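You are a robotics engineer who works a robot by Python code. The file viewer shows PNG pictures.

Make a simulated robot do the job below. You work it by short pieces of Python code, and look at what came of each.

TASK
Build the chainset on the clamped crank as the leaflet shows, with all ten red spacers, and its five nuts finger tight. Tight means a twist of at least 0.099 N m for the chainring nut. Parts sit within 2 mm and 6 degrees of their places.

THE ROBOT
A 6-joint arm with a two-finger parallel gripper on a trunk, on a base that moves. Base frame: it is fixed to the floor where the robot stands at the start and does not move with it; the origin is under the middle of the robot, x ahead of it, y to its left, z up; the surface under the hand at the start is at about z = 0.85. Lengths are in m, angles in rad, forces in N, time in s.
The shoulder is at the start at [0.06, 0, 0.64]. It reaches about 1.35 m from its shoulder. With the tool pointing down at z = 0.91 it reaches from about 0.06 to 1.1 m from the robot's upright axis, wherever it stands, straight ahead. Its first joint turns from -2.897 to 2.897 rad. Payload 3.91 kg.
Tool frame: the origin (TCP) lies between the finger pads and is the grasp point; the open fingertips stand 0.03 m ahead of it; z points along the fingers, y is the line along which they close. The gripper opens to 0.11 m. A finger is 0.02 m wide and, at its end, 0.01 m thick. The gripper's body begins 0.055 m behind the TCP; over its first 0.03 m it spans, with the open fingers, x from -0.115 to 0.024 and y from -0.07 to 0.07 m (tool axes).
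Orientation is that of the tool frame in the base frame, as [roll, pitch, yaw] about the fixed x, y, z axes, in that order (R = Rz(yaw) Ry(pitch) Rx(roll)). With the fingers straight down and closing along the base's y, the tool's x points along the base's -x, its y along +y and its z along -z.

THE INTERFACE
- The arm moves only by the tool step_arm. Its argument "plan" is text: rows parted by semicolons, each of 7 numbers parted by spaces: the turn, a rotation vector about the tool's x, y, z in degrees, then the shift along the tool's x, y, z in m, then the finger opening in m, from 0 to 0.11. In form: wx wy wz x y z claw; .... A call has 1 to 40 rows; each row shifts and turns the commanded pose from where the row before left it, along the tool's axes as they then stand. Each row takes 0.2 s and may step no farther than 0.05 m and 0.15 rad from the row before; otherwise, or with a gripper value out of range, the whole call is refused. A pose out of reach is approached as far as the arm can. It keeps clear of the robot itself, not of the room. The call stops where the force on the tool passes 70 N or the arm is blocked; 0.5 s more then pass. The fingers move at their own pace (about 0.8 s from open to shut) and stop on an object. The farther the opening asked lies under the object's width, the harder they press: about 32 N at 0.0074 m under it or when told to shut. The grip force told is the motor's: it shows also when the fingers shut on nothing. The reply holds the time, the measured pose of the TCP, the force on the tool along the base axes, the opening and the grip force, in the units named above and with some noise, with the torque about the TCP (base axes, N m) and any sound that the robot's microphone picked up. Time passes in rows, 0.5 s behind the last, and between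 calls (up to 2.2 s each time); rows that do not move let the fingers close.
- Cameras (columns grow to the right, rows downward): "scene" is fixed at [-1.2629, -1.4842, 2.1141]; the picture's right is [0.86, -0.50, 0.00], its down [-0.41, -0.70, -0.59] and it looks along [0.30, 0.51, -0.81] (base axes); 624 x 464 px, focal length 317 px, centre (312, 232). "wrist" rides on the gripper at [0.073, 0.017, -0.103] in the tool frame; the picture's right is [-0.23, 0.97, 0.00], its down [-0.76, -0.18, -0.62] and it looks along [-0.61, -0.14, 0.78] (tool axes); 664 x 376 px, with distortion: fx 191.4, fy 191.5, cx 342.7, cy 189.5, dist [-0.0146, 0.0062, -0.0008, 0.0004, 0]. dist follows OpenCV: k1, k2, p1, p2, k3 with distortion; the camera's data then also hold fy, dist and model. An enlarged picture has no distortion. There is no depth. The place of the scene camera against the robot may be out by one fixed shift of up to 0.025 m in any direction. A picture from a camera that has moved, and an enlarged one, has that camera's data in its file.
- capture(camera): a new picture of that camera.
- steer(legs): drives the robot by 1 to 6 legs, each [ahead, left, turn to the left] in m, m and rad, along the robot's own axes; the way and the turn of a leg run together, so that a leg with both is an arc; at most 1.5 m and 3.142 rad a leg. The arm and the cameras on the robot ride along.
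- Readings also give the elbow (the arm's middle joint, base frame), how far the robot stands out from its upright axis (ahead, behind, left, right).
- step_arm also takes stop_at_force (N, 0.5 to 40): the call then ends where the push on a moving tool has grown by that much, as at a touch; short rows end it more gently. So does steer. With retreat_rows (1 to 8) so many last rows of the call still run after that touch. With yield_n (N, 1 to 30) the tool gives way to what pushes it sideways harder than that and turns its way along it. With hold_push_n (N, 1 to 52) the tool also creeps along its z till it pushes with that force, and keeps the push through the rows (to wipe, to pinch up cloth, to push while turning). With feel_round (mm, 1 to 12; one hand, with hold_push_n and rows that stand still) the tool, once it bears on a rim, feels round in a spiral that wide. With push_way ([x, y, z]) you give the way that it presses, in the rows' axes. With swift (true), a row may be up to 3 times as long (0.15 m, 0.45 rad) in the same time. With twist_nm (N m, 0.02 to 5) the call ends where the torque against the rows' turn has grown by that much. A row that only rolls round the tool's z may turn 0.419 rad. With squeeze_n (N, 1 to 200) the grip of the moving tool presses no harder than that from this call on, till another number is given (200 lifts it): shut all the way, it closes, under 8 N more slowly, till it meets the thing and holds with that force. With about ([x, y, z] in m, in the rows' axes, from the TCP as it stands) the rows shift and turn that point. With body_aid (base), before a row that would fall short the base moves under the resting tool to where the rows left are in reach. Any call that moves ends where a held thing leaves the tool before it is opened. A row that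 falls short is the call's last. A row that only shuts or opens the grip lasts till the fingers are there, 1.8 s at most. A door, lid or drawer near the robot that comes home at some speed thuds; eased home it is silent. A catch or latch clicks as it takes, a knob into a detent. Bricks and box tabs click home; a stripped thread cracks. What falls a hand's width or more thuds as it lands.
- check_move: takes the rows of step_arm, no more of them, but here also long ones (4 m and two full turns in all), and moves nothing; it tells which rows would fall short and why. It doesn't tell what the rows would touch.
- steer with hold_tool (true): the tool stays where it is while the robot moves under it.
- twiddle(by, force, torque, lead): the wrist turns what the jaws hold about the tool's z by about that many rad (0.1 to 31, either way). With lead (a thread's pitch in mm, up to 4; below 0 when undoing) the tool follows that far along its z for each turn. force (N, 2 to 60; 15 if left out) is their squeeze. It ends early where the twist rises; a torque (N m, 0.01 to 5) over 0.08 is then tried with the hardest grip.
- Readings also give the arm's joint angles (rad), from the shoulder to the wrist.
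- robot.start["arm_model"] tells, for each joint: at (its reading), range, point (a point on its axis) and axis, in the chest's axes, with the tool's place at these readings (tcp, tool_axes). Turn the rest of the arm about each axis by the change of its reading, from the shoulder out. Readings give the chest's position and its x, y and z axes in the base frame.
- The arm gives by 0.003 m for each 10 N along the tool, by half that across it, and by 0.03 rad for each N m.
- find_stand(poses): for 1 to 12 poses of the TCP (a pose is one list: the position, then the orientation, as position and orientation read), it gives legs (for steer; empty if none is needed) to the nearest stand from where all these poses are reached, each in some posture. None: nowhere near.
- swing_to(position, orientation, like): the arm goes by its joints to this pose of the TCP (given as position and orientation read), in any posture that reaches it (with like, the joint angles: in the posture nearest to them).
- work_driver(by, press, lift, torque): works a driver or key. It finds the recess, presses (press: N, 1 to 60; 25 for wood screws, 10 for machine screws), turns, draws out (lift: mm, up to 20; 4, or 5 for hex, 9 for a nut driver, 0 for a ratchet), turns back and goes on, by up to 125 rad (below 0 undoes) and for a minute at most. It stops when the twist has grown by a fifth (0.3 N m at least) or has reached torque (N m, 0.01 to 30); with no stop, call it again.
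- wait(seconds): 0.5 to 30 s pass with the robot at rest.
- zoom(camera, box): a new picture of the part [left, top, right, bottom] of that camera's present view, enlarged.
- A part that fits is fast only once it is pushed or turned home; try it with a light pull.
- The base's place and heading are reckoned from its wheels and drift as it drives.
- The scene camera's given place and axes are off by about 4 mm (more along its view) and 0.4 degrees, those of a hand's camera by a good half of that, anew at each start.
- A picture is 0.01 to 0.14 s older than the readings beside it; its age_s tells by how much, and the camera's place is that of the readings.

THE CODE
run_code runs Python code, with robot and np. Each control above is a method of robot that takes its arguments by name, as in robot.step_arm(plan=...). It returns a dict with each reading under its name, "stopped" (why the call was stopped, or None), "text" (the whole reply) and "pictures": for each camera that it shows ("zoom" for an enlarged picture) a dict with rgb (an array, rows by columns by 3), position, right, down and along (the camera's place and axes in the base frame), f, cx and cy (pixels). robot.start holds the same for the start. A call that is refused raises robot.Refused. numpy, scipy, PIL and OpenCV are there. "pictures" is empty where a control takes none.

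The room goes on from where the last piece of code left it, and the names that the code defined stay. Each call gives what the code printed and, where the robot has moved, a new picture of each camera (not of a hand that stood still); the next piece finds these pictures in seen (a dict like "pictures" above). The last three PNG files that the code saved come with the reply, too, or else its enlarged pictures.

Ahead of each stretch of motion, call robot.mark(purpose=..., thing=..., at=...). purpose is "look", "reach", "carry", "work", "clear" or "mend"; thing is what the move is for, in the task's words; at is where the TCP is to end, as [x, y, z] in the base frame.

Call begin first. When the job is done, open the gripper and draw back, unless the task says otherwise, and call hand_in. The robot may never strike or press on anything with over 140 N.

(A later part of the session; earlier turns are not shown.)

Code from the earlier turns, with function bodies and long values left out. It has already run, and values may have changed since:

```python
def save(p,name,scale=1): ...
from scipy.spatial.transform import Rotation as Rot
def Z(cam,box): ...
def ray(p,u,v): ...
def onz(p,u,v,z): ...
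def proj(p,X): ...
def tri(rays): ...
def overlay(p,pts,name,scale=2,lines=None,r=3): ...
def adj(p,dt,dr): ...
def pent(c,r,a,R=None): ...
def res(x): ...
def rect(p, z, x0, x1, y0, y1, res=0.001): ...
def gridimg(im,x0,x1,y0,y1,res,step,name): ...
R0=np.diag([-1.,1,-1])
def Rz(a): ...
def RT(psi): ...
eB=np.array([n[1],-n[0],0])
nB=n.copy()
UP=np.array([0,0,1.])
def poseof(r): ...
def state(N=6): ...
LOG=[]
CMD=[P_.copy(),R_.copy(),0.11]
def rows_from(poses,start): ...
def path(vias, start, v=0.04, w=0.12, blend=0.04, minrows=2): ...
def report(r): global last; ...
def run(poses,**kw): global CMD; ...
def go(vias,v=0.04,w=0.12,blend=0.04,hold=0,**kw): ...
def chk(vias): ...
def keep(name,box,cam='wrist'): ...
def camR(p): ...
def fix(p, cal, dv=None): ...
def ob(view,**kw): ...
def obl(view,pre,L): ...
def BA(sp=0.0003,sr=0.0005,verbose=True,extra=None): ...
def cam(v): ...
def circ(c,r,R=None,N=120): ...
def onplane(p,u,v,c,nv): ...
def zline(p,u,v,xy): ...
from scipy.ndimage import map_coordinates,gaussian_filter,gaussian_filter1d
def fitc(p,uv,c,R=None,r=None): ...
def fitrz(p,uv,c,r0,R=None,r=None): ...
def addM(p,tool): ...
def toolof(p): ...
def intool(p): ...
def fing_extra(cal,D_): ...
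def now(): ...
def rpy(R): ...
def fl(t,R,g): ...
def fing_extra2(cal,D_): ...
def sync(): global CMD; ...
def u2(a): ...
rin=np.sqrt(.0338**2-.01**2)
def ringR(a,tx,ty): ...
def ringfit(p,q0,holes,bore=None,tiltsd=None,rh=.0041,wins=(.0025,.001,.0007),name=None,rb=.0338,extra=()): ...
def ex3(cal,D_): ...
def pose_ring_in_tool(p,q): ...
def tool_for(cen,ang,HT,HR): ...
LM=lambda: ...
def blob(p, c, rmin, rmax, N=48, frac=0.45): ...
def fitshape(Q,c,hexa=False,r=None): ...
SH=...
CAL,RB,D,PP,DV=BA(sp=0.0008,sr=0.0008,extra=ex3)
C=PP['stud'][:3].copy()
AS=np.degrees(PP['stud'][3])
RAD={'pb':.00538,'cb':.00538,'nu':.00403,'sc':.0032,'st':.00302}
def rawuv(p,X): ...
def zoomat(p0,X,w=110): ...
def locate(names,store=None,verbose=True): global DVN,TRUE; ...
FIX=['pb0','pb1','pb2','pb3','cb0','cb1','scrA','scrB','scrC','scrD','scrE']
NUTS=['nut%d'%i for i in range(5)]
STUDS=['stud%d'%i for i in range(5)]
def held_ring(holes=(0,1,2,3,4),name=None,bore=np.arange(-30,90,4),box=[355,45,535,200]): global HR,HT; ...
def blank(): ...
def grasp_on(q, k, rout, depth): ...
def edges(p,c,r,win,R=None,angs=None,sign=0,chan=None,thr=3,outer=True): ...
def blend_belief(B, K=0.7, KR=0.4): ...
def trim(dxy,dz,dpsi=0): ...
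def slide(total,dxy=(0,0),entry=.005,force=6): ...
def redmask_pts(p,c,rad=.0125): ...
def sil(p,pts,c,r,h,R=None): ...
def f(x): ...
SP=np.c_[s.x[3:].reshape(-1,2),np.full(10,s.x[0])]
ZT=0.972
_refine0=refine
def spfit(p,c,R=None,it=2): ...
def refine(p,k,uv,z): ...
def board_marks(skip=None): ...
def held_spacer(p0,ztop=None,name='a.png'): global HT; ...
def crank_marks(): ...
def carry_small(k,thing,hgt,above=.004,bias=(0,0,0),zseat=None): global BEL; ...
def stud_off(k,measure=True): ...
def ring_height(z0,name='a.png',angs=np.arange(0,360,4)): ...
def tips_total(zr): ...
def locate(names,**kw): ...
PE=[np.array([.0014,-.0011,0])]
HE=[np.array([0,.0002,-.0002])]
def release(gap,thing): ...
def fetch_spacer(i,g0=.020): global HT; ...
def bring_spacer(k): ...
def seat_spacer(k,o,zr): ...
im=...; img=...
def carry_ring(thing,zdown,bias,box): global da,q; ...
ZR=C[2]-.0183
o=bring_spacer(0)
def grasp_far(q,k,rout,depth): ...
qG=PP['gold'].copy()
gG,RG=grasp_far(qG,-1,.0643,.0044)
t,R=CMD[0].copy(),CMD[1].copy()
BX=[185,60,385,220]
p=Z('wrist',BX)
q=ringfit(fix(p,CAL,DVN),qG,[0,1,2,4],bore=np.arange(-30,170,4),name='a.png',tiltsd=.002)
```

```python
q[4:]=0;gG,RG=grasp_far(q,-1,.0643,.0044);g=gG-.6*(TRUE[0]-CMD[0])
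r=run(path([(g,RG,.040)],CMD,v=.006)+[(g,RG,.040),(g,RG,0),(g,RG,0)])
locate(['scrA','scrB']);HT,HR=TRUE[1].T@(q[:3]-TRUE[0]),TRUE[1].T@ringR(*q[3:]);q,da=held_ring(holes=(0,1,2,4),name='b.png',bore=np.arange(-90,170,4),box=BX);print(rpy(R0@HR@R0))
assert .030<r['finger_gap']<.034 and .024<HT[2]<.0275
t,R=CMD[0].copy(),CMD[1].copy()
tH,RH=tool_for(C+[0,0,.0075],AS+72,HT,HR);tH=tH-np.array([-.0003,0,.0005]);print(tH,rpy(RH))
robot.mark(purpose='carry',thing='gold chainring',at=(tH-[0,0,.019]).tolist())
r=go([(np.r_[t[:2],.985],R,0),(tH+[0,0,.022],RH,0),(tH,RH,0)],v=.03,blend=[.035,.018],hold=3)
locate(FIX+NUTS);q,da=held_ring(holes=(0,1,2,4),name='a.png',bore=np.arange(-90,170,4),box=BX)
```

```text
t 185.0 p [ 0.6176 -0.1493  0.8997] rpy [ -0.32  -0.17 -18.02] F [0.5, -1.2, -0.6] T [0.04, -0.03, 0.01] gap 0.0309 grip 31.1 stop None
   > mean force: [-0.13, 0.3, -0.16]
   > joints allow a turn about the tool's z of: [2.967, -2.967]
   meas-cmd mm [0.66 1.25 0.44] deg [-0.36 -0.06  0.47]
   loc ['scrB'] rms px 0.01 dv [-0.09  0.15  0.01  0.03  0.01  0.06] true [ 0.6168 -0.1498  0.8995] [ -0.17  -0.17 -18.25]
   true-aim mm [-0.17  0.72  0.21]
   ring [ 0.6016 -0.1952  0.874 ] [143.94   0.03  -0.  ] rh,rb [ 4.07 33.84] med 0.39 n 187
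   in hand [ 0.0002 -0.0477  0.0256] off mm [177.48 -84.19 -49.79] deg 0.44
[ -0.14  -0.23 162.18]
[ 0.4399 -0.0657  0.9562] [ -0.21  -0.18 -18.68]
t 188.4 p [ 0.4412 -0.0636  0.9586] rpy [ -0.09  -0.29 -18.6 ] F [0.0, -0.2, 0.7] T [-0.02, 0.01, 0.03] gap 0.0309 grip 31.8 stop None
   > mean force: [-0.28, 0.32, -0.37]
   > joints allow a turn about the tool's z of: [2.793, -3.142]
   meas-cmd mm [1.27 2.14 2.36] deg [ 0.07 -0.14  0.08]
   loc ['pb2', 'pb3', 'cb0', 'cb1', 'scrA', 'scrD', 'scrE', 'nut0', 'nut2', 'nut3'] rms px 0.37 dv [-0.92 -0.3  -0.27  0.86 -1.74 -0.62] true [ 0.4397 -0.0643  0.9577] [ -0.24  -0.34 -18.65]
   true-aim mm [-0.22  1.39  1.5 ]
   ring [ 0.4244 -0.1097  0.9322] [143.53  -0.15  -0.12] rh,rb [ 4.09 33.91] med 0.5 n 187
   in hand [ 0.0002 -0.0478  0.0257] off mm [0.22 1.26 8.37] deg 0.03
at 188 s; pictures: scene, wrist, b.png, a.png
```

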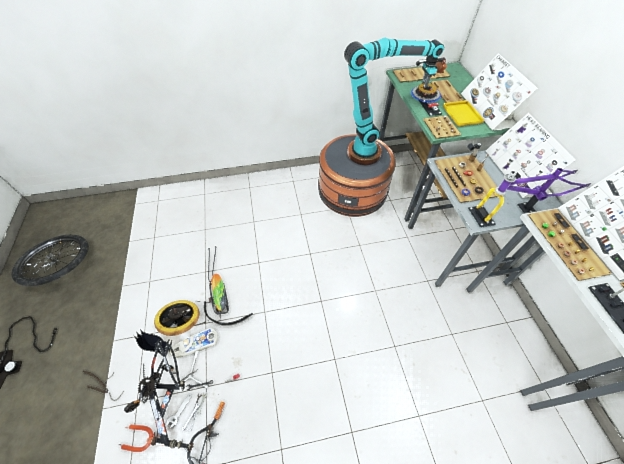

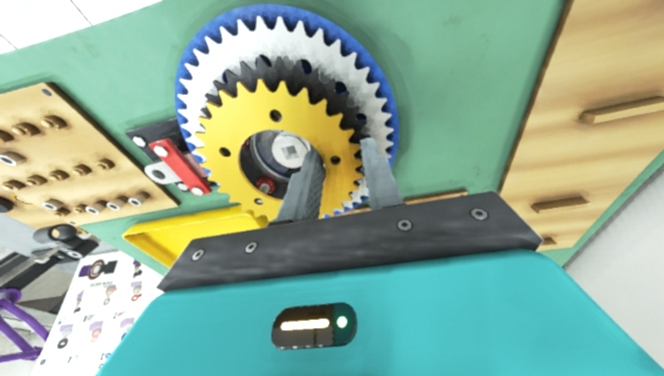

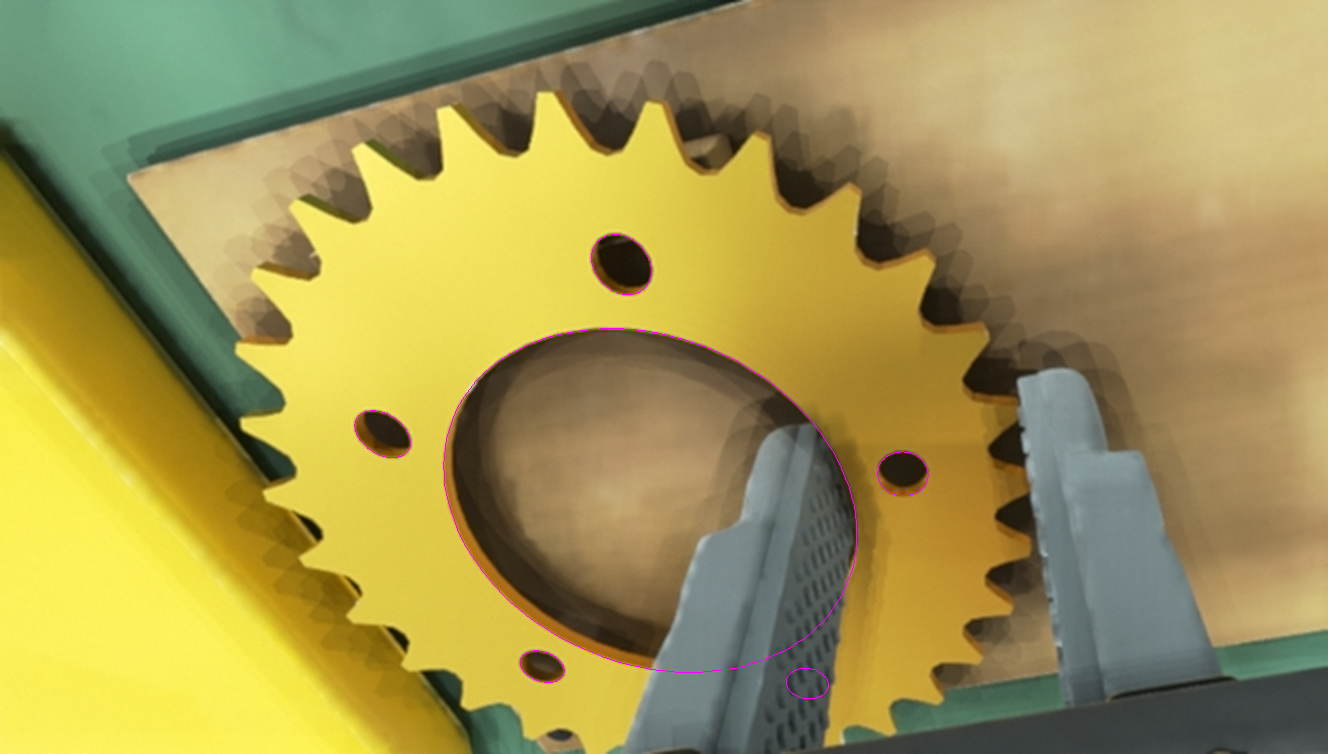

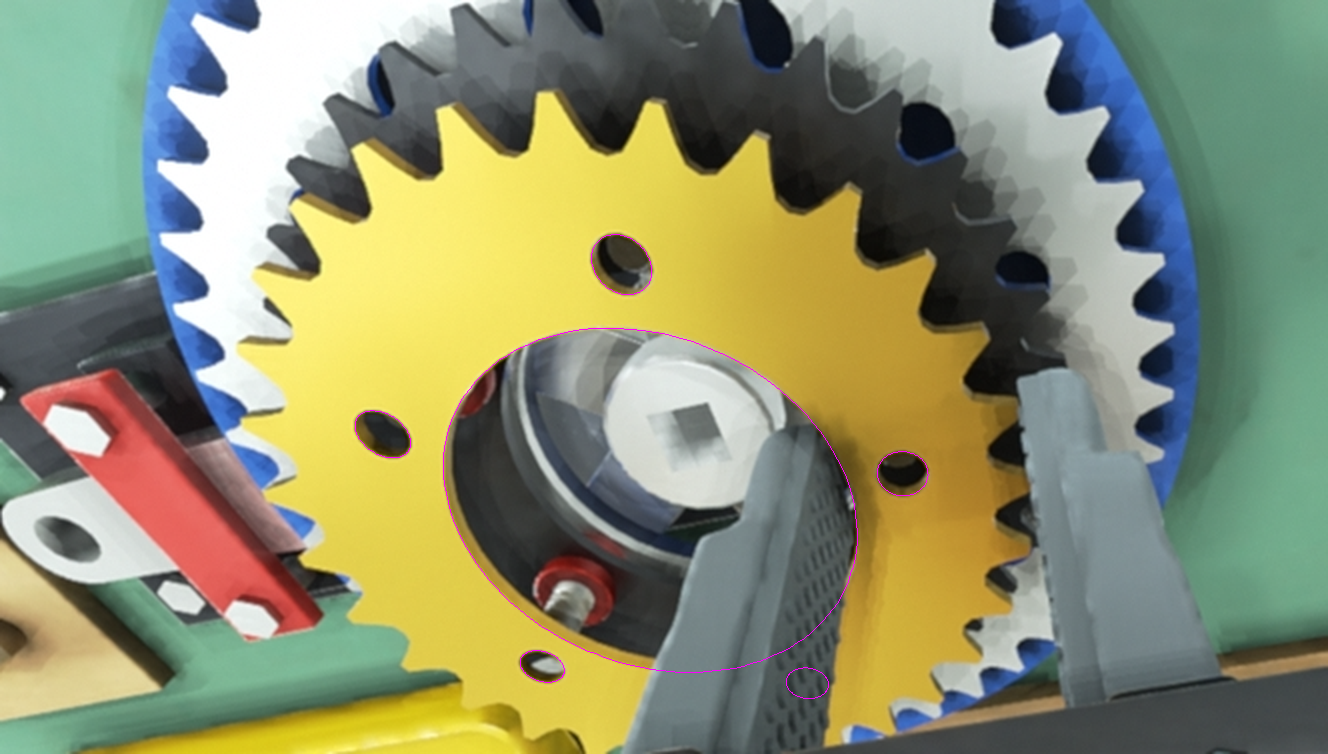

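```python
o=q[:3]-C
trim(-.65*o[:2],-.003);locate(FIX+NUTS);q,da=held_ring(holes=(0,1,2,4),bore=np.arange(-90,170,4),box=BX);o=q[:3]-C
assert np.linalg.norm(o[:2])<.001
r=slide(o[2]+.0110+.0002,-.4*o[:2],entry=.005,force=7)
locate(FIX+NUTS+STUDS);print('ring top rel tips',((TRUE[0]+TRUE[1]@HT)-C)*1000)
save(keep('M',[170,50,420,220]),'a.png',2)
```

```text
t 189.2 p [ 0.441  -0.0655  0.9531] rpy [ -0.09  -0.29 -18.6 ] F [0.1, 0.3, -1.2] T [0.04, 0.0, -0.02] gap 0.0309 grip 31.6 stop None
   > mean force: [-0.34, -0.22, -0.42]
   > joints allow a turn about the tool's z of: [2.793, -3.142]
   meas-cmd mm [ 1.21  1.06 -0.14] deg [ 0.07 -0.14  0.08]
   loc ['pb2', 'pb3', 'cb0', 'cb1', 'scrE', 'nut1', 'nut2', 'nut3', 'nut4'] rms px 0.46 dv [-0.86 -0.2   0.4  -0.12 -0.31 -0.99] true [ 0.44   -0.0657  0.9543] [ -0.26  -0.37 -18.62]
   true-aim mm [0.24 0.89 1.02]
   ring [ 0.4247 -0.111   0.9288] [143.56  -0.2   -0.19] rh,rb [ 4.08 33.89] med 0.51 n 187
   in hand [ 0.0002 -0.0478  0.0257] off mm [ 0.54 -0.04  4.96] deg 0.05
t 192.2 p [ 0.4415 -0.0643  0.9386] rpy [ -0.21  -0.17 -18.6 ] F [-1.1, -1.8, 3.1] T [0.01, 0.05, 0.01] gap 0.0309 grip 32.2 stop None
   > mean force: [-0.83, -0.38, 2.11]
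   > joints allow a turn about the tool's z of: [2.793, -3.142]
   meas-cmd mm [1.93 2.25 1.53] deg [0.   0.   0.08]
   loc ['pb2', 'pb3', 'cb0', 'cb1', 'scrD', 'scrE', 'nut1', 'nut2', 'nut3', 'stud0', 'stud1', 'stud2', 'stud3'] rms px 0.39 dv [-0.35  0.11 -0.18  0.24  0.32  0.97] true [ 0.4401 -0.0656  0.9383] [ -0.33  -0.27 -18.64]
   true-aim mm [0.55 0.9  1.2 ]
ring top rel tips [  0.5737  -0.0216 -10.9602]
at 192 s; pictures: scene, wrist, a.png
```

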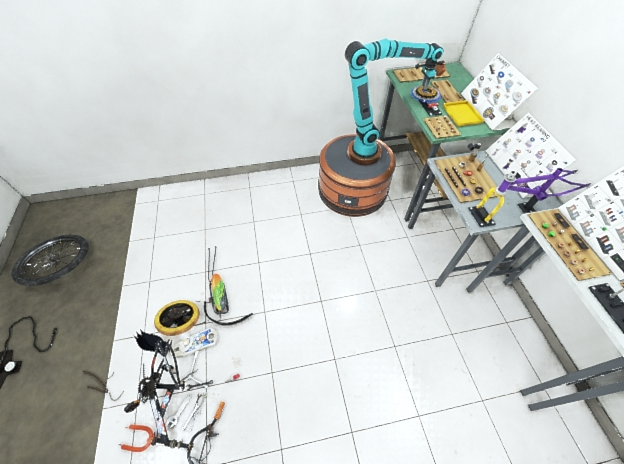

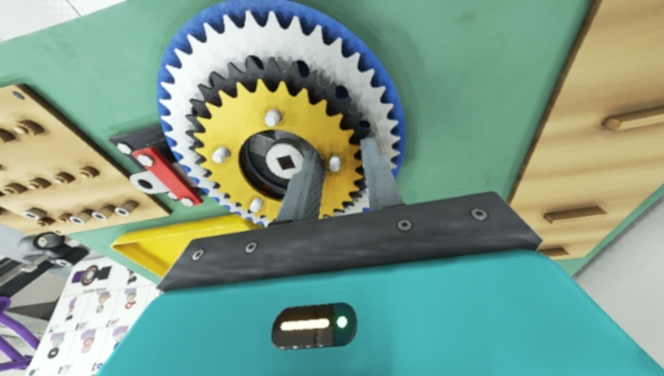

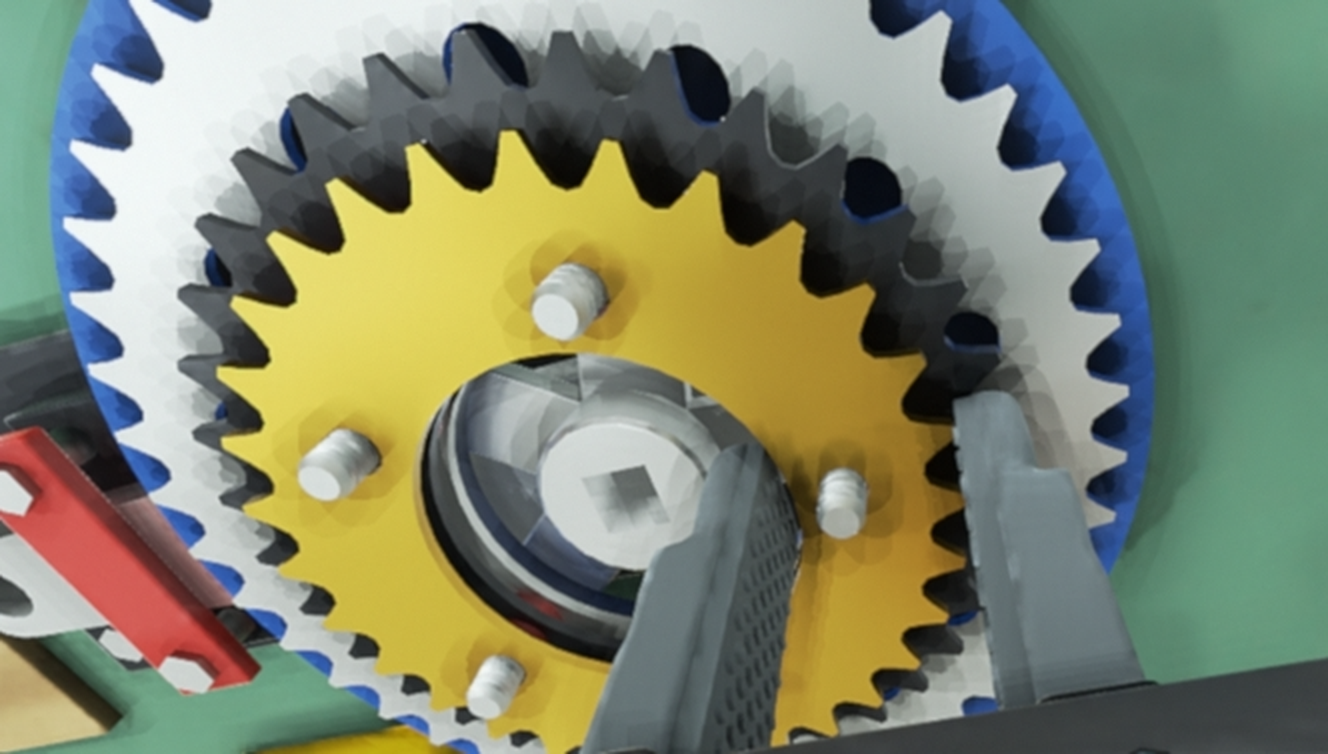

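```python
p0=robot.capture(camera='wrist')['pictures']['wrist']
NA={}
for i in range(5):
    k='nut%d'%i;A=[]
    for p in[cam('A_board'),cam('E_left'),cam('H_board'),fix(zoomat(p0,D[k]),CAL,DVN)]:
        Q=blob(p,D[k],.005,.0088,N=72,frac=.35)
        if len(Q)>30:
            c,r_,a,med=fitshape(Q,D[k],True);A.append((round(a,1),round(r_*1000,2),round(med*1000,2),((c-D[k])[:2]*1000).round(1).tolist()))
    print(k,D[k],A);NA[i]=np.median([a[0] for a in A])
cc=cam('C_crank');img=np.asarray(cc['rgb']).astype(float).mean(2)
for k in(0,1,4):
    S=D['stud%d'%k];v=(cc['position']-S)*[1,1,0];v/=np.linalg.norm(v);zs=np.arange(.004,.030,.00005)
    pr=map_coordinates(img,(proj(cc,S+v*.0037-np.outer(zs,UP))-.5)[:,::-1].T,order=1);pr-=gaussian_filter1d(pr,30)
    ps=np.arange(.0006,.003,.00001);print('pitch',ps[np.argmax([abs((pr*np.exp(2j*np.pi*zs/a)).sum()) for a in ps])])
c=D['nut2'];im=rect(cam('A_board'),.870,.22,.42,-.53,-.30,.00025);gridimg(im,.22,.42,-.53,-.30,.00025,.05,'a.png')
```

```text
nut0 [ 0.3795 -0.3521  0.8741] [(np.float64(11.2), np.float64(6.66), np.float64(0.04), [-0.1, 0.1]), (np.float64(11.5), np.float64(6.67), np.float64(0.08), [-0.1, 0.1]), (np.float64(11.8), np.float64(6.73), np.float64(0.08), [-0.2, 0.1]), (np.float64(11.6), np.float64(6.56), np.float64(0.04), [-0.1, 0.3])]
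nut1 [ 0.368  -0.3863  0.874 ] [(np.float64(11.3), np.float64(6.65), np.float64(0.07), [-0.1, 0.2]), (np.float64(11.4), np.float64(6.69), np.float64(0.08), [-0.1, 0.1]), (np.float64(11.6), np.float64(6.72), np.float64(0.09), [-0.3, 0.2]), (np.float64(11.8), np.float64(6.58), np.float64(0.05), [-0.1, 0.3])]
nut2 [ 0.3567 -0.4204  0.8739] [(np.float64(11.7), np.float64(6.65), np.float64(0.05), [-0.1, 0.2]), (np.float64(12.3), np.float64(6.76), np.float64(0.13), [-0.3, 0.0]), (np.float64(13.5), np.float64(6.7), np.float64(0.09), [-0.2, 0.1]), (np.float64(11.7), np.float64(6.55), np.float64(0.05), [-0.1, 0.3])]
nut3 [ 0.3214 -0.4764  0.8658] [(np.float64(5.5), np.float64(6.71), np.float64(0.07), [0.0, 0.2]), (np.float64(4.4), np.float64(6.73), np.float64(0.07), [0.1, -0.0]), (np.float64(4.5), np.float64(6.74), np.float64(0.08), [0.2, 0.1]), (np.float64(5.2), np.float64(6.58), np.float64(0.07), [-0.0, 0.2])]
Traceback (most recent call last):
  File "code69", line 6, in <module>
    for p in[cam('A_board'),cam('E_left'),cam('H_board'),fix(zoomat(p0,D[k]),CAL,DVN)]:
                                                         ~~~^^^^^^^^^^^^^^^^^^^^^^^^^
  File "code16", line 8, in fix
    if p['cam']=='scene': return adj(p,cal[6:9],cal[9:12])
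       ~^^^^^^^
TypeError: 'NoneType' object is not subscriptable
at 192 s; pictures: 1227_zoom.png, 1228_zoom.png, 1229_zoom.png
```

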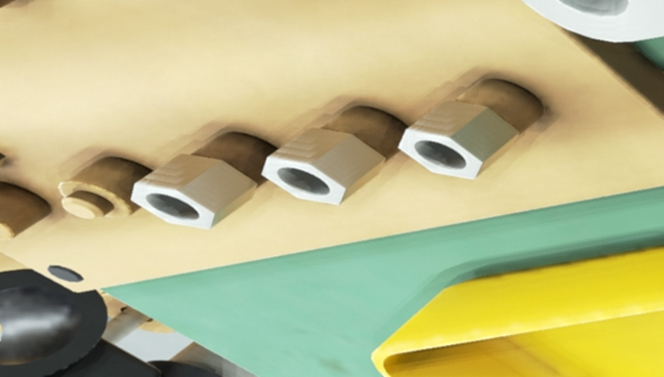

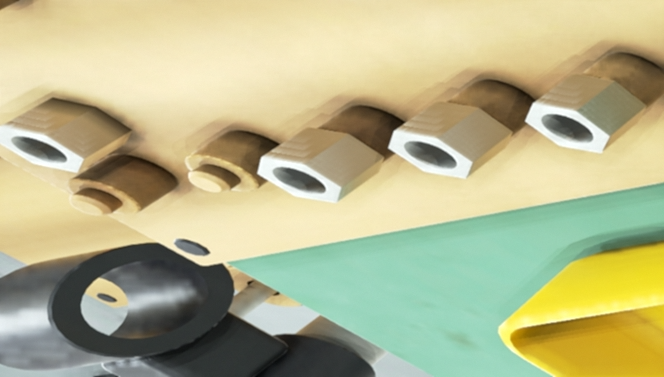

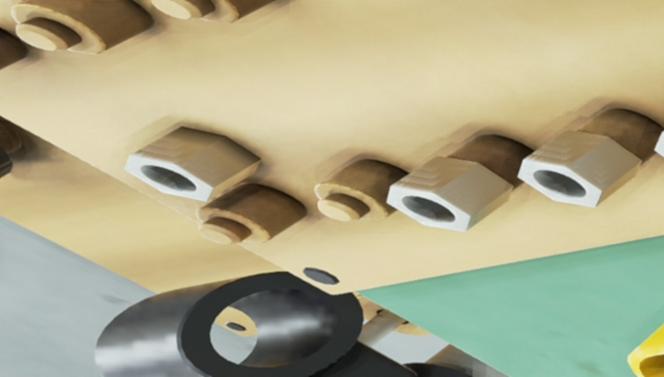

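```python
k='nut4';A=[]
for p in[cam('A_board'),cam('E_left'),cam('H_board')]:
    Q=blob(p,D[k],.005,.0088,N=72,frac=.35);c,r_,a,med=fitshape(Q,D[k],True);A.append(a);print(a,r_,med,(c-D[k])*1000)
NA[4]=np.median(A);print(NA)
cc=cam('C_crank');img=np.asarray(cc['rgb']).astype(float).mean(2)
for k in(0,1,4):
    S=D['stud%d'%k];v=(cc['position']-S)*[1,1,0];v/=np.linalg.norm(v);zs=np.arange(.004,.030,.00005)
    pr=map_coordinates(img,(proj(cc,S+v*.0037-np.outer(zs,UP))-.5)[:,::-1].T,order=1);pr-=gaussian_filter1d(pr,30)
    ps=np.arange(.0006,.003,.00001);print('pitch',ps[np.argmax([abs((pr*np.exp(2j*np.pi*zs/a)).sum()) for a in ps])])
pg=cam('A_board');pe=cam('E_left')
for a,b in[((725,628),(432,664)),((634,657),(340,687))]:
    X,e=tri([ray(pg,a[0]/2+.25,a[1]/2+.5),ray(pe,b[0]/2+.25,b[1]/2+.5)]);print('empty peg',X,X@eB,X@nB,e[0])
print(D['nut3']@eB,D['nut3']@nB,D['nut4']@eB,D['nut4']@nB)
im=rect(pg,.866,.22,.42,-.53,-.30,.00025);gridimg(im,.22,.42,-.53,-.30,.00025,.05,'a.png')
```

```text
11.578586429039749 0.00664873957577242 4.113353040959477e-05 [-0.0187  0.1502  0.    ]
11.860993766915662 0.006637835321309227 6.933275238737904e-05 [0.0175 0.0397 0.    ]
12.27575724063906 0.006678105092100829 9.010731569853488e-05 [0.0622 0.0529 0.    ]
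{0: np.float64(11.55), 1: np.float64(11.5), 2: np.float64(12.0), 3: np.float64(4.85), 4: np.float64(11.860993766915662)}
pitch 0.0012500000000000015
pitch 0.0012400000000000015
pitch 0.0012500000000000015
empty peg [ 0.3447 -0.4532  0.8671] 0.47304296180083827 -0.3168877211600705 7.73069684723956e-05
empty peg [ 0.3344 -0.4875  0.8675] 0.47437262830177346 -0.3526966860300599 3.2545268204772005e-05
0.4585233241817569 -0.3463807861003222 0.39230131188474604 -0.304651742122216
at 192 s; pictures: a.png
```

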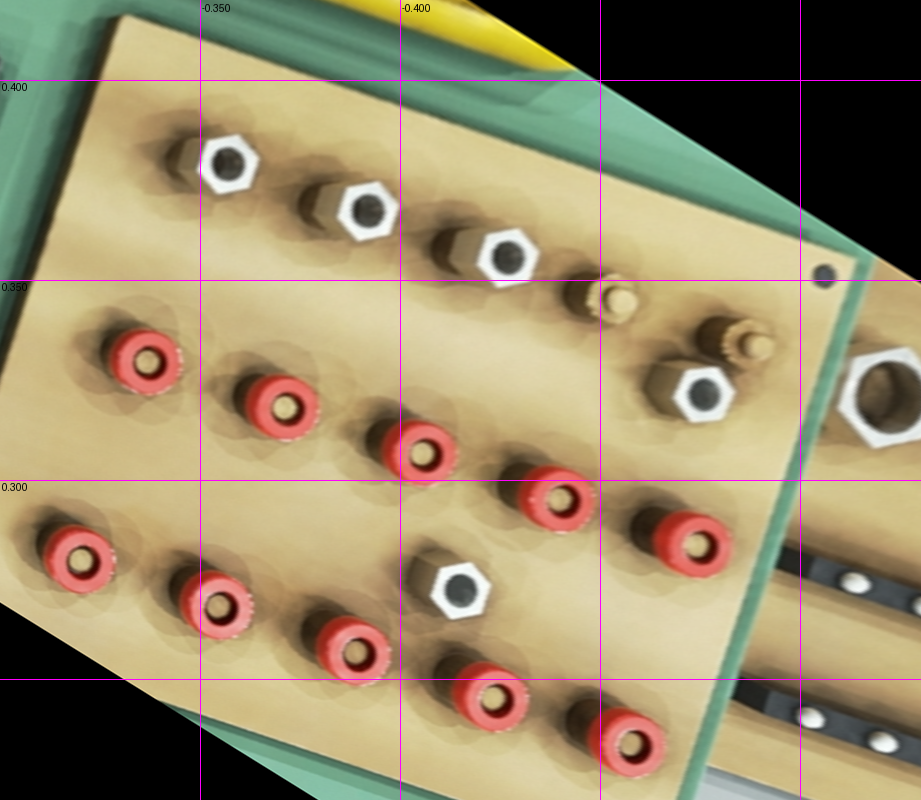

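```python
SH['pn']=(.0018,.0038,False);RAD['pn']=.003
PINV={i:[] for i in range(10)}
def pinobs(p0):
    for i in range(10):
        X=np.r_[SP[i,:2],.8675];p=zoomat(p0,X)
        if p is None:continue
        c=fix(p,CAL,DVN);o=_refine0(c,'pn',proj(c,X),X[2])
        if o is not None and o[2]<.0001 and abs(o[1]-.003)<.0004:PINV[i].append((ray(c,*o[0]),o[1]))
pinobs(p0)
CMD[0]=CMD[0]+np.array([.0003,.0008,.0007])
r=release(.037,'gold chainring')
ONN=[0,1,2,3,4]
def nut_marks(skip=None):return ['pb2','pb3','cb0','scrD','scrE']+['nut%d'%i for i in ONN if i!=skip]+[k for k in D if k[:2]=='pn']
PE[:]=[np.array([.0008,-.0005,0])]*2
def reach_nut(i,g0,off=0.0):
    t,R=CMD[0].copy(),CMD[1].copy();a=NA[i]+60-90;Rn=RT(a)
    want=D['nut%d'%i]+[0,0,.031-.007]+Rn[:,0]*off;g=want-np.mean(PE[-3:],0)
    robot.mark(purpose='reach',thing='chainring nut',at=want.tolist())
    return want,g,Rn
want,g,Rn=reach_nut(0,.037);t,R=CMD[0].copy(),CMD[1].copy()
r=go([(np.r_[t[:2],ZT+.005],R,.037),(np.r_[g[:2],.96],Rn,.022),(g+[0,0,.010],Rn,.022),(g,Rn,.021)],v=.035,blend=[.018,.03,.003],hold=2)
p0=locate(nut_marks());print('grasp error',(TRUE[0]-want)*1000);pinobs(p0)
for i,L in PINV.items():
    if len(L)>1:X,e=tri([l[0] for l in L]);print(i,X,(X-SP[i])*1000,round(e[0]*1000,2),[round(l[1]*1000,2) for l in L])
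    else:print(i,len(L))
save(zoomat(p0,D['nut0'],w=90),'a.png')
```

```text
t 193.2 p [ 0.4425 -0.0654  0.9376] rpy [ -0.21  -0.17 -18.6 ] F [-0.8, 0.6, -0.3] T [-0.03, 0.01, 0.01] gap 0.0365 grip 0.2 stop None
   > mean force: [-0.05, -0.03, 0.54]
   > joints allow a turn about the tool's z of: [2.793, -3.142]
   meas-cmd mm [ 2.63  0.35 -0.17] deg [0.   0.   0.08]
t 196.5 p [ 0.3813 -0.3523  0.8984] rpy [  0.15   0.06 -18.25] F [-0.3, -0.5, 0.1] T [0.0, 0.0, 0.02] gap 0.0212 grip 0.0 stop None
   > mean force: [-0.11, 0.13, -0.29]
   > joints allow a turn about the tool's z of: [3.491, -2.443]
   meas-cmd mm [ 2.63 -0.7   0.35] deg [0.16 0.01 0.2 ]
   loc ['pb2', 'pb3', 'scrD'] rms px 0.47 dv [-0.3   0.46 -0.73  0.02 -0.17  1.18] true [ 0.3802 -0.3531  0.8978] [  0.1   -0.02 -18.21]
   true-aim mm [ 1.5  -1.53 -0.29]
grasp error [ 0.6997 -1.0298 -0.2931]
0 1
1 0
2 1
3 1
4 1
5 [ 0.3298 -0.3355  0.8679] [-0.2297  0.0941 -0.8947] 0.28 [np.float64(2.73), np.float64(3.13)]
6 [ 0.3185 -0.3697  0.8679] [-0.2463 -0.069  -0.9142] 0.23 [np.float64(2.72), np.float64(3.01)]
7 [ 0.3071 -0.4037  0.8679] [-0.2079 -0.0322 -0.895 ] 0.15 [np.float64(2.71), np.float64(2.89)]
8 [ 0.2958 -0.4377  0.868 ] [-0.096   0.274  -0.7591] 0.06 [np.float64(2.72), np.float64(2.72)]
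9 1
at 197 s; pictures: scene, wrist, a.png
```

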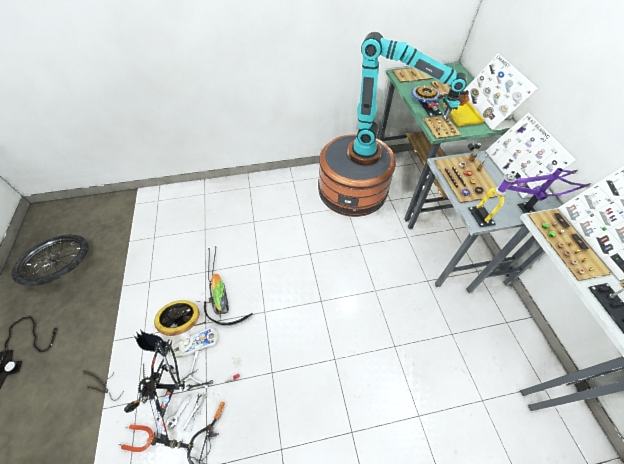

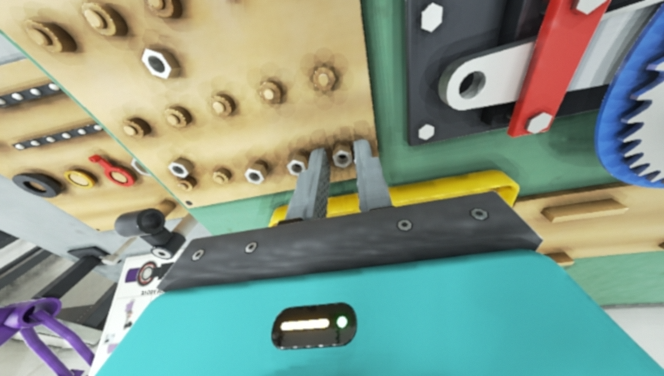

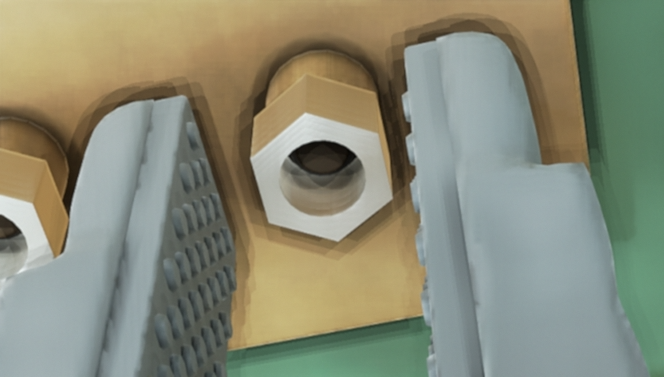

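```python
for i in range(10):D['pn%d'%i]=np.r_[SP[i,:2]+[-.0002,0],.8679]
RAD['pn']=.0029
def nutfit(p,c,R=None,wins=(.0012,.0007,.0005)):
    R=np.eye(3) if R is None else R
    for win in wins:
        uv=edges(p,c,.00405,win,R,np.arange(0,360,8),thr=1.5)
        if len(uv)<12:return None
        c,r_,med,n_=fitc(p,uv,c,R)
    return c,r_,med,n_
def refine(p,k,uv,z):
    if k[:2]=='nu':
        o=nutfit(p,onz(p,*uv,z),wins=(.002,.0012,.0007,.0005))
        return None if o is None or o[3]<25 else (proj(p,o[0]),o[1],o[2],o[0])
    if k[:2]!='sp':return _refine0(p,k,uv,z)
    return None
def held_nut(p0,ztop=None,name='a.png'):
    global HT
    t,R=TRUE;c=t+R@HT
    if ztop is not None:c[2]=ztop
    pc=fix(zoomat(p0,c,w=90),CAL,DVN);Ru=R@R0
    c,r_,med,n_=nutfit(pc,c,Ru);HT=R.T@(c-t)
    hx=[c+Ru@u2(a)*.00755 for a in range(0,420,60)]
    if name:overlay(pc,[],name,scale=1,lines=[circ(c,r_,Ru),hx,[h-Ru[:,2]*.01 for h in hx]])
    print('   in hand',(HT*1000).round(2),'r',round(r_*1000,2),'med',round(med*1000,2),n_);return c
def grip_nut(i):
    global HT
    r=run([(CMD[0].copy(),CMD[1].copy(),0)]);ONN.remove(i)
    assert .0105<r['finger_gap']<.0136
    p0=locate(nut_marks());HT=TRUE[1].T@(D['nut%d'%i]-TRUE[0]);HT[1]=0;held_nut(p0,D['nut%d'%i][2],name='b.png')
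def bring_nut(k,marks):
    r=carry_small(k,'chainring nut',.010,bias=-np.mean(HE[-3:],0),zseat=.957);assert not r['stopped']
    p0=locate(marks);HE.append(TRUE[0]-CMD[0]);held_nut(p0)
    o=TRUE[0]+TRUE[1]@HT-D['stud%d'%k];print('   OFF mm',(o*1000).round(2));return o
PE.append(TRUE[0]-CMD[0]);HE[:]=[np.array([.0002,-.0002,0])]*2
grip_nut(0);o=bring_nut(0,crank_marks())
c=ring_height(C[2]-.011,name='c.png')
```

```text
t 197.1 p [ 0.3814 -0.3525  0.8981] rpy [  0.26   0.17 -18.25] F [0.8, 1.2, 0.4] T [0.02, 0.01, -0.02] gap 0.0122 grip 32.1 stop None
   > mean force: [0.24, 0.77, 0.22]
   > joints allow a turn about the tool's z of: [3.491, -2.443]
   meas-cmd mm [ 2.73 -0.9   0.05] deg [0.3  0.08 0.2 ]
   loc ['pb2', 'pb3', 'scrD', 'pn3', 'pn4', 'pn6', 'pn7', 'pn8', 'pn9'] rms px 1.17 dv [ 0.05  0.65 -0.61 -0.21  1.33  0.48] true [ 0.3803 -0.3532  0.8975] [  0.12   0.14 -18.24]
   true-aim mm [ 1.67 -1.65 -0.58]
   in hand [ 1.2  -0.28 23.43] r 4.32 med 0.03 45
t 200.3 p [ 0.4389 -0.0696  0.9613] rpy [  0.15   0.06 -18.25] F [0.0, 0.1, 0.3] T [-0.02, 0.01, -0.02] gap 0.0122 grip 31.9 stop None
   > mean force: [-0.05, -0.17, -0.34]
   > joints allow a turn about the tool's z of: [2.793, -3.142]
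   meas-cmd mm [0.07 0.54 0.02] deg [0.16 0.01 0.25]
   loc ['stud1', 'stud2', 'stud3', 'pb2', 'pb3', 'cb0', 'cb1', 'scrA', 'scrE'] rms px 0.29 dv [-0.12  0.15 -0.16 -1.55 -0.04  0.1 ] true [ 0.4378 -0.0707  0.9617] [  0.1    0.1  -18.23]
   true-aim mm [-0.99 -0.55  0.39]
   in hand [ 1.13 -0.26 23.43] r 4.36 med 0.02 45
   OFF mm [-1.14 -0.31 14.39]
   ring top rel tips mm [  0.4    0.16 -10.59] med 0.04 80
at 200 s; pictures: scene, wrist, b.png, a.png, c.png
```

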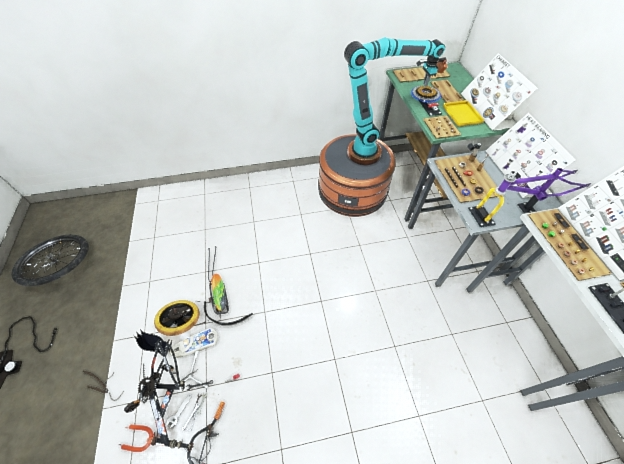

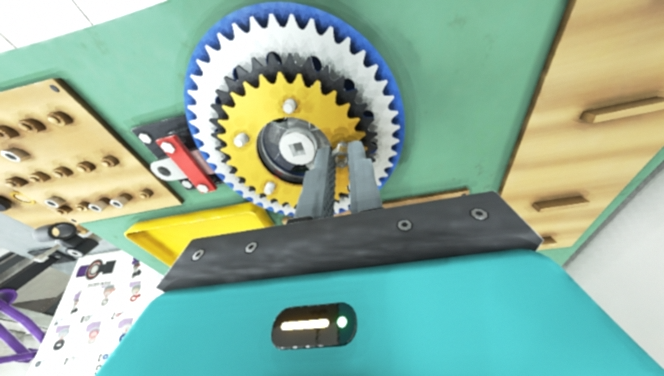

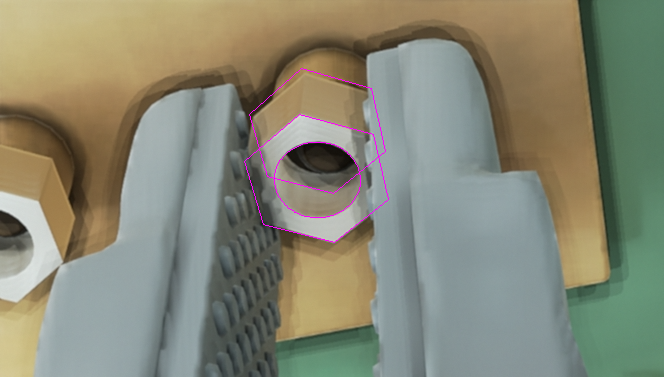

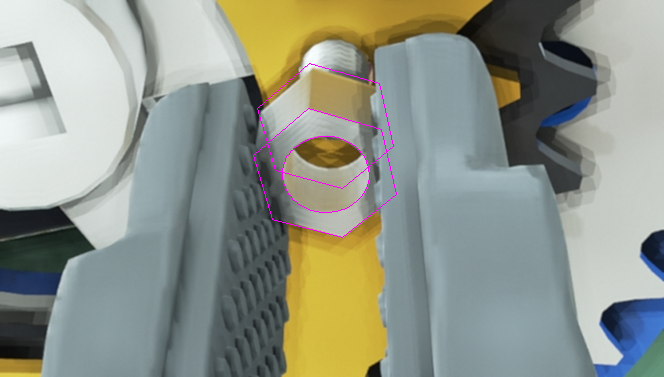

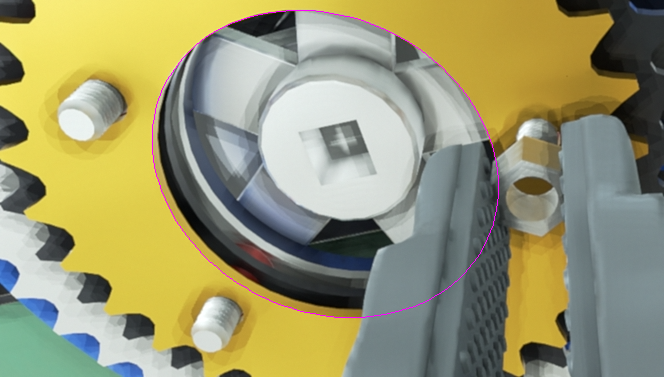

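```python
RAD['nu']=.00422;HN=.009
def nut_off(k,marks):
    locate(marks);o=TRUE[0]+TRUE[1]@HT-D['stud%d'%k];print('   OFF mm',(o*1000).round(2),'bottom',round((o[2]-HN)*1000,2));return o
trim(-.6*o[:2],-.003);o=nut_off(0,crank_marks())
assert np.linalg.norm(o[:2])<.0009
t,R=CMD[0].copy()-np.r_[.4*o[:2],0],CMD[1].copy()
ps=[(t-[0,0,z],R,0) for z in np.arange(.0007,o[2]-HN+.0045,.0007)]
r=run(ps+[ps[-1]]*2,stop_at_force=4);o=nut_off(0,crank_marks())
p0=robot.capture(camera='wrist')['pictures']['wrist'];held_nut(p0)
save(Z('scene',[418,82,442,100]),'b.png')
```

```text
t 201.2 p [ 0.4399 -0.0689  0.9585] rpy [  0.15   0.17 -18.25] F [0.2, 0.2, 0.1] T [0.03, 0.03, -0.01] gap 0.0122 grip 32.0 stop None
   > mean force: [-0.21, 0.04, -0.13]
   > joints allow a turn about the tool's z of: [2.793, -3.142]
   meas-cmd mm [0.39 1.05 0.22] deg [0.2  0.12 0.25]
   loc ['stud1', 'stud2', 'stud3', 'pb2', 'pb3', 'cb0', 'cb1', 'scrE'] rms px 0.28 dv [-0.4  -0.93 -0.19 -0.19 -1.    2.14] true [ 0.4389 -0.0699  0.958 ] [  0.03   0.14 -18.21]
   true-aim mm [-0.65  0.   -0.26]
   OFF mm [-0.14  0.41 10.74] bottom 1.74
t 203.4 p [ 0.4407 -0.07    0.9516] rpy [  0.15   0.06 -18.25] F [0.0, 0.0, -0.2] T [-0.01, -0.02, 0.0] gap 0.0122 grip 31.5 stop None
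   > mean force: [0.14, -0.17, 0.35]
   > joints allow a turn about the tool's z of: [2.793, -3.142]
   meas-cmd mm [ 1.13  0.11 -1.08] deg [0.16 0.01 0.25]
   loc ['stud1', 'stud2', 'stud3', 'pb2', 'pb3', 'cb0', 'cb1', 'scrE'] rms px 0.28 dv [-0.35  0.99  0.35 -0.31 -0.72 -0.25] true [ 0.4384 -0.0704  0.9521] [  0.04   0.15 -18.19]
   true-aim mm [-1.15 -0.28 -0.63]
   OFF mm [-0.59 -0.04  4.77] bottom -4.23
   in hand [ 1.1  -0.26 23.43] r 4.37 med 0.04 41
at 203 s; pictures: scene, wrist, a.png, b.png
```

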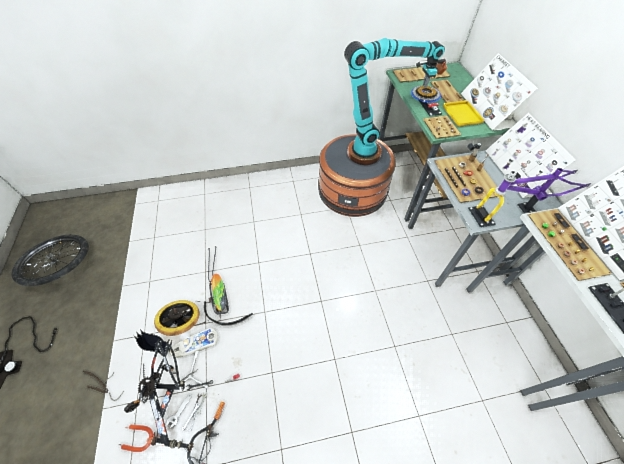

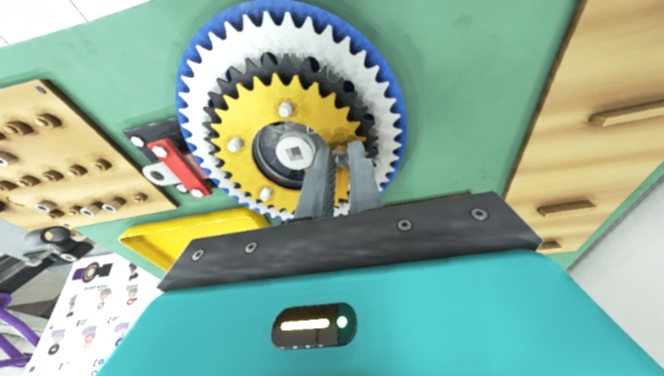

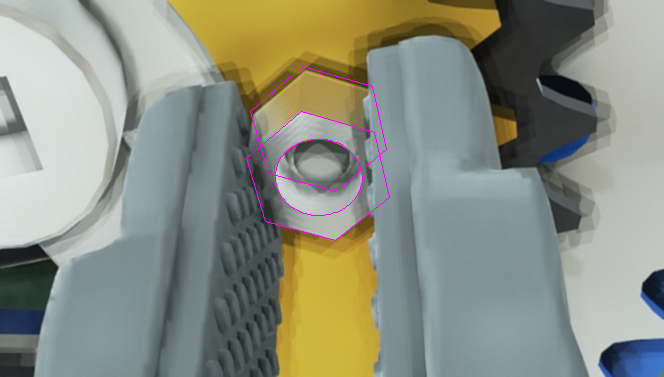

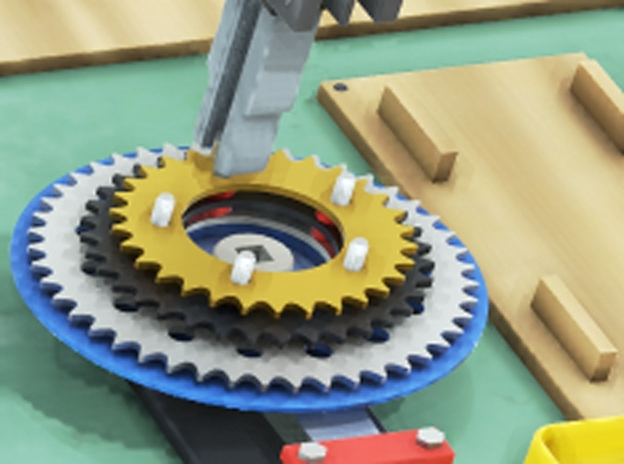

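```python
t,R=CMD[0].copy()+[.0002,0,0],CMD[1].copy();AIM0=(t.copy(),R.copy())
ps=[(t-[0,0,z],R,0) for z in np.arange(.0006,.0075,.0006)]
r=run(ps+[ps[-1]]*2,stop_at_force=4);o=nut_off(0,crank_marks())
p0=robot.capture(camera='wrist')['pictures']['wrist'];held_nut(p0)
```

```text
t 205.2 p [ 0.4405 -0.0705  0.9506] rpy [  0.03   0.06 -18.25] F [-0.8, -1.6, -0.4] T [-0.06, -0.04, 0.01] gap 0.0121 grip 32.1 stop stopped in row 6: the force on the tool changed by as much as was asked; the commanded pose now lies on the row's line, as far along as the tool got
   > joints allow a turn about the tool's z of: [2.793, -3.142]
   > stopped in row 6: the force on the tool changed by as much as was asked; the commanded pose now lies on the row's line, as far along as the tool got
   meas-cmd mm [0. 0. 0.] deg [0. 0. 0.]
   loc ['stud1', 'stud2', 'stud3', 'pb2', 'pb3', 'cb0', 'cb1', 'scrE'] rms px 0.25 dv [-0.36 -0.43 -0.   -0.56 -0.32  0.55] true [ 0.439  -0.0706  0.95  ] [ -0.02   0.12 -18.21]
   true-aim mm [-1.49 -0.05 -0.55]
   OFF mm [ 0.03 -0.22  2.77] bottom -6.23
   in hand [ 1.26 -0.04 23.43] r 4.39 med 0.02 45
at 205 s; pictures: scene, wrist, a.png
```

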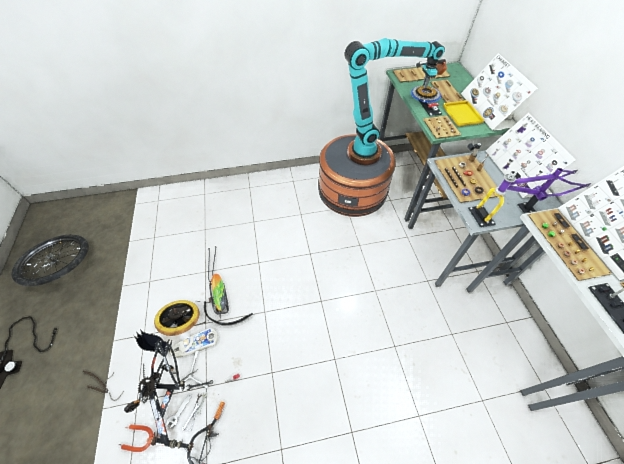

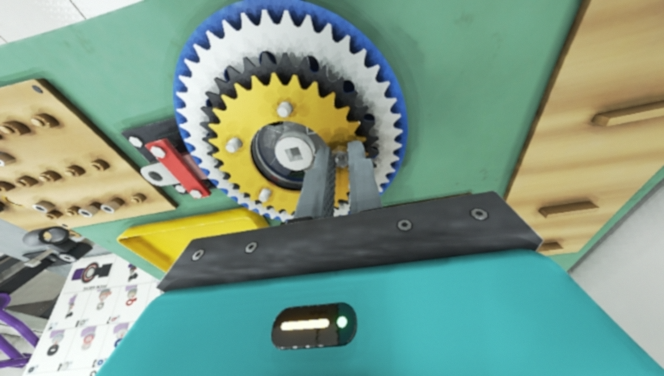

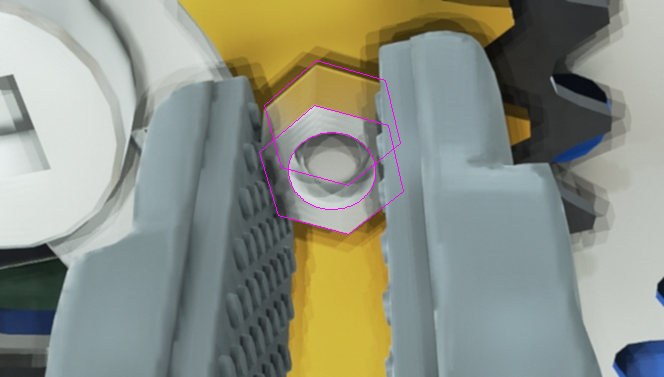

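```python
CMD[0]=np.r_[AIM0[0][:2],TRUE[0][2]];CMD[1]=AIM0[1].copy()
S=D['stud0'];robot.mark(purpose='work',thing='chainring nut',at=[S[0],S[1],TRUE[0][2]-.0047])
def start_turn(deg=120,n_=6):
    global CMD
    ab_=[float(HT[0]),0.0,0.028];dz=.00125*deg/360/n_
    r=robot.step_arm(plan='; '.join(['0 0 %.4f 0 0 %.6f 0'%(deg/n_,dz)]*n_+['0 0 0 0 0 0 0']*2),about=ab_,hold_push_n=3,twist_nm=.15);report(r)
    piv=CMD[0]+CMD[1]@np.array(ab_);R2=CMD[1]@Rz(deg);CMD[0]=piv-R2@np.array(ab_)-[0,0,dz*n_];CMD[1]=R2;return r
r=start_turn();o=nut_off(0,crank_marks());p0=robot.capture(camera='wrist')['pictures']['wrist'];held_nut(p0)
```

```text
t 207.4 p [ 0.4379 -0.0707  0.9501] rpy [   0.32    0.29 -138.58] F [2.8, 1.2, 2.8] T [0.04, -0.05, 0.0] gap 0.0121 grip 32.0 stop None
   > mean force: [1.6, 1.88, 2.87]
   > joints allow a turn about the tool's z of: [0.698, -5.236]
   loc ['stud3', 'stud4'] rms px 0.24 dv [-1.27 -0.45 -0.09 -0.01  0.11  0.16] true [ 0.4369 -0.071   0.9497] [   0.28    0.33 -138.71]
   true-aim mm [-0.72 -0.43  0.08]
   OFF mm [0.2  0.11 2.43] bottom -6.57
   in hand [ 1.25 -0.06 23.43] r 4.38 med 0.02 45
at 207 s; pictures: scene, wrist, a.png
```

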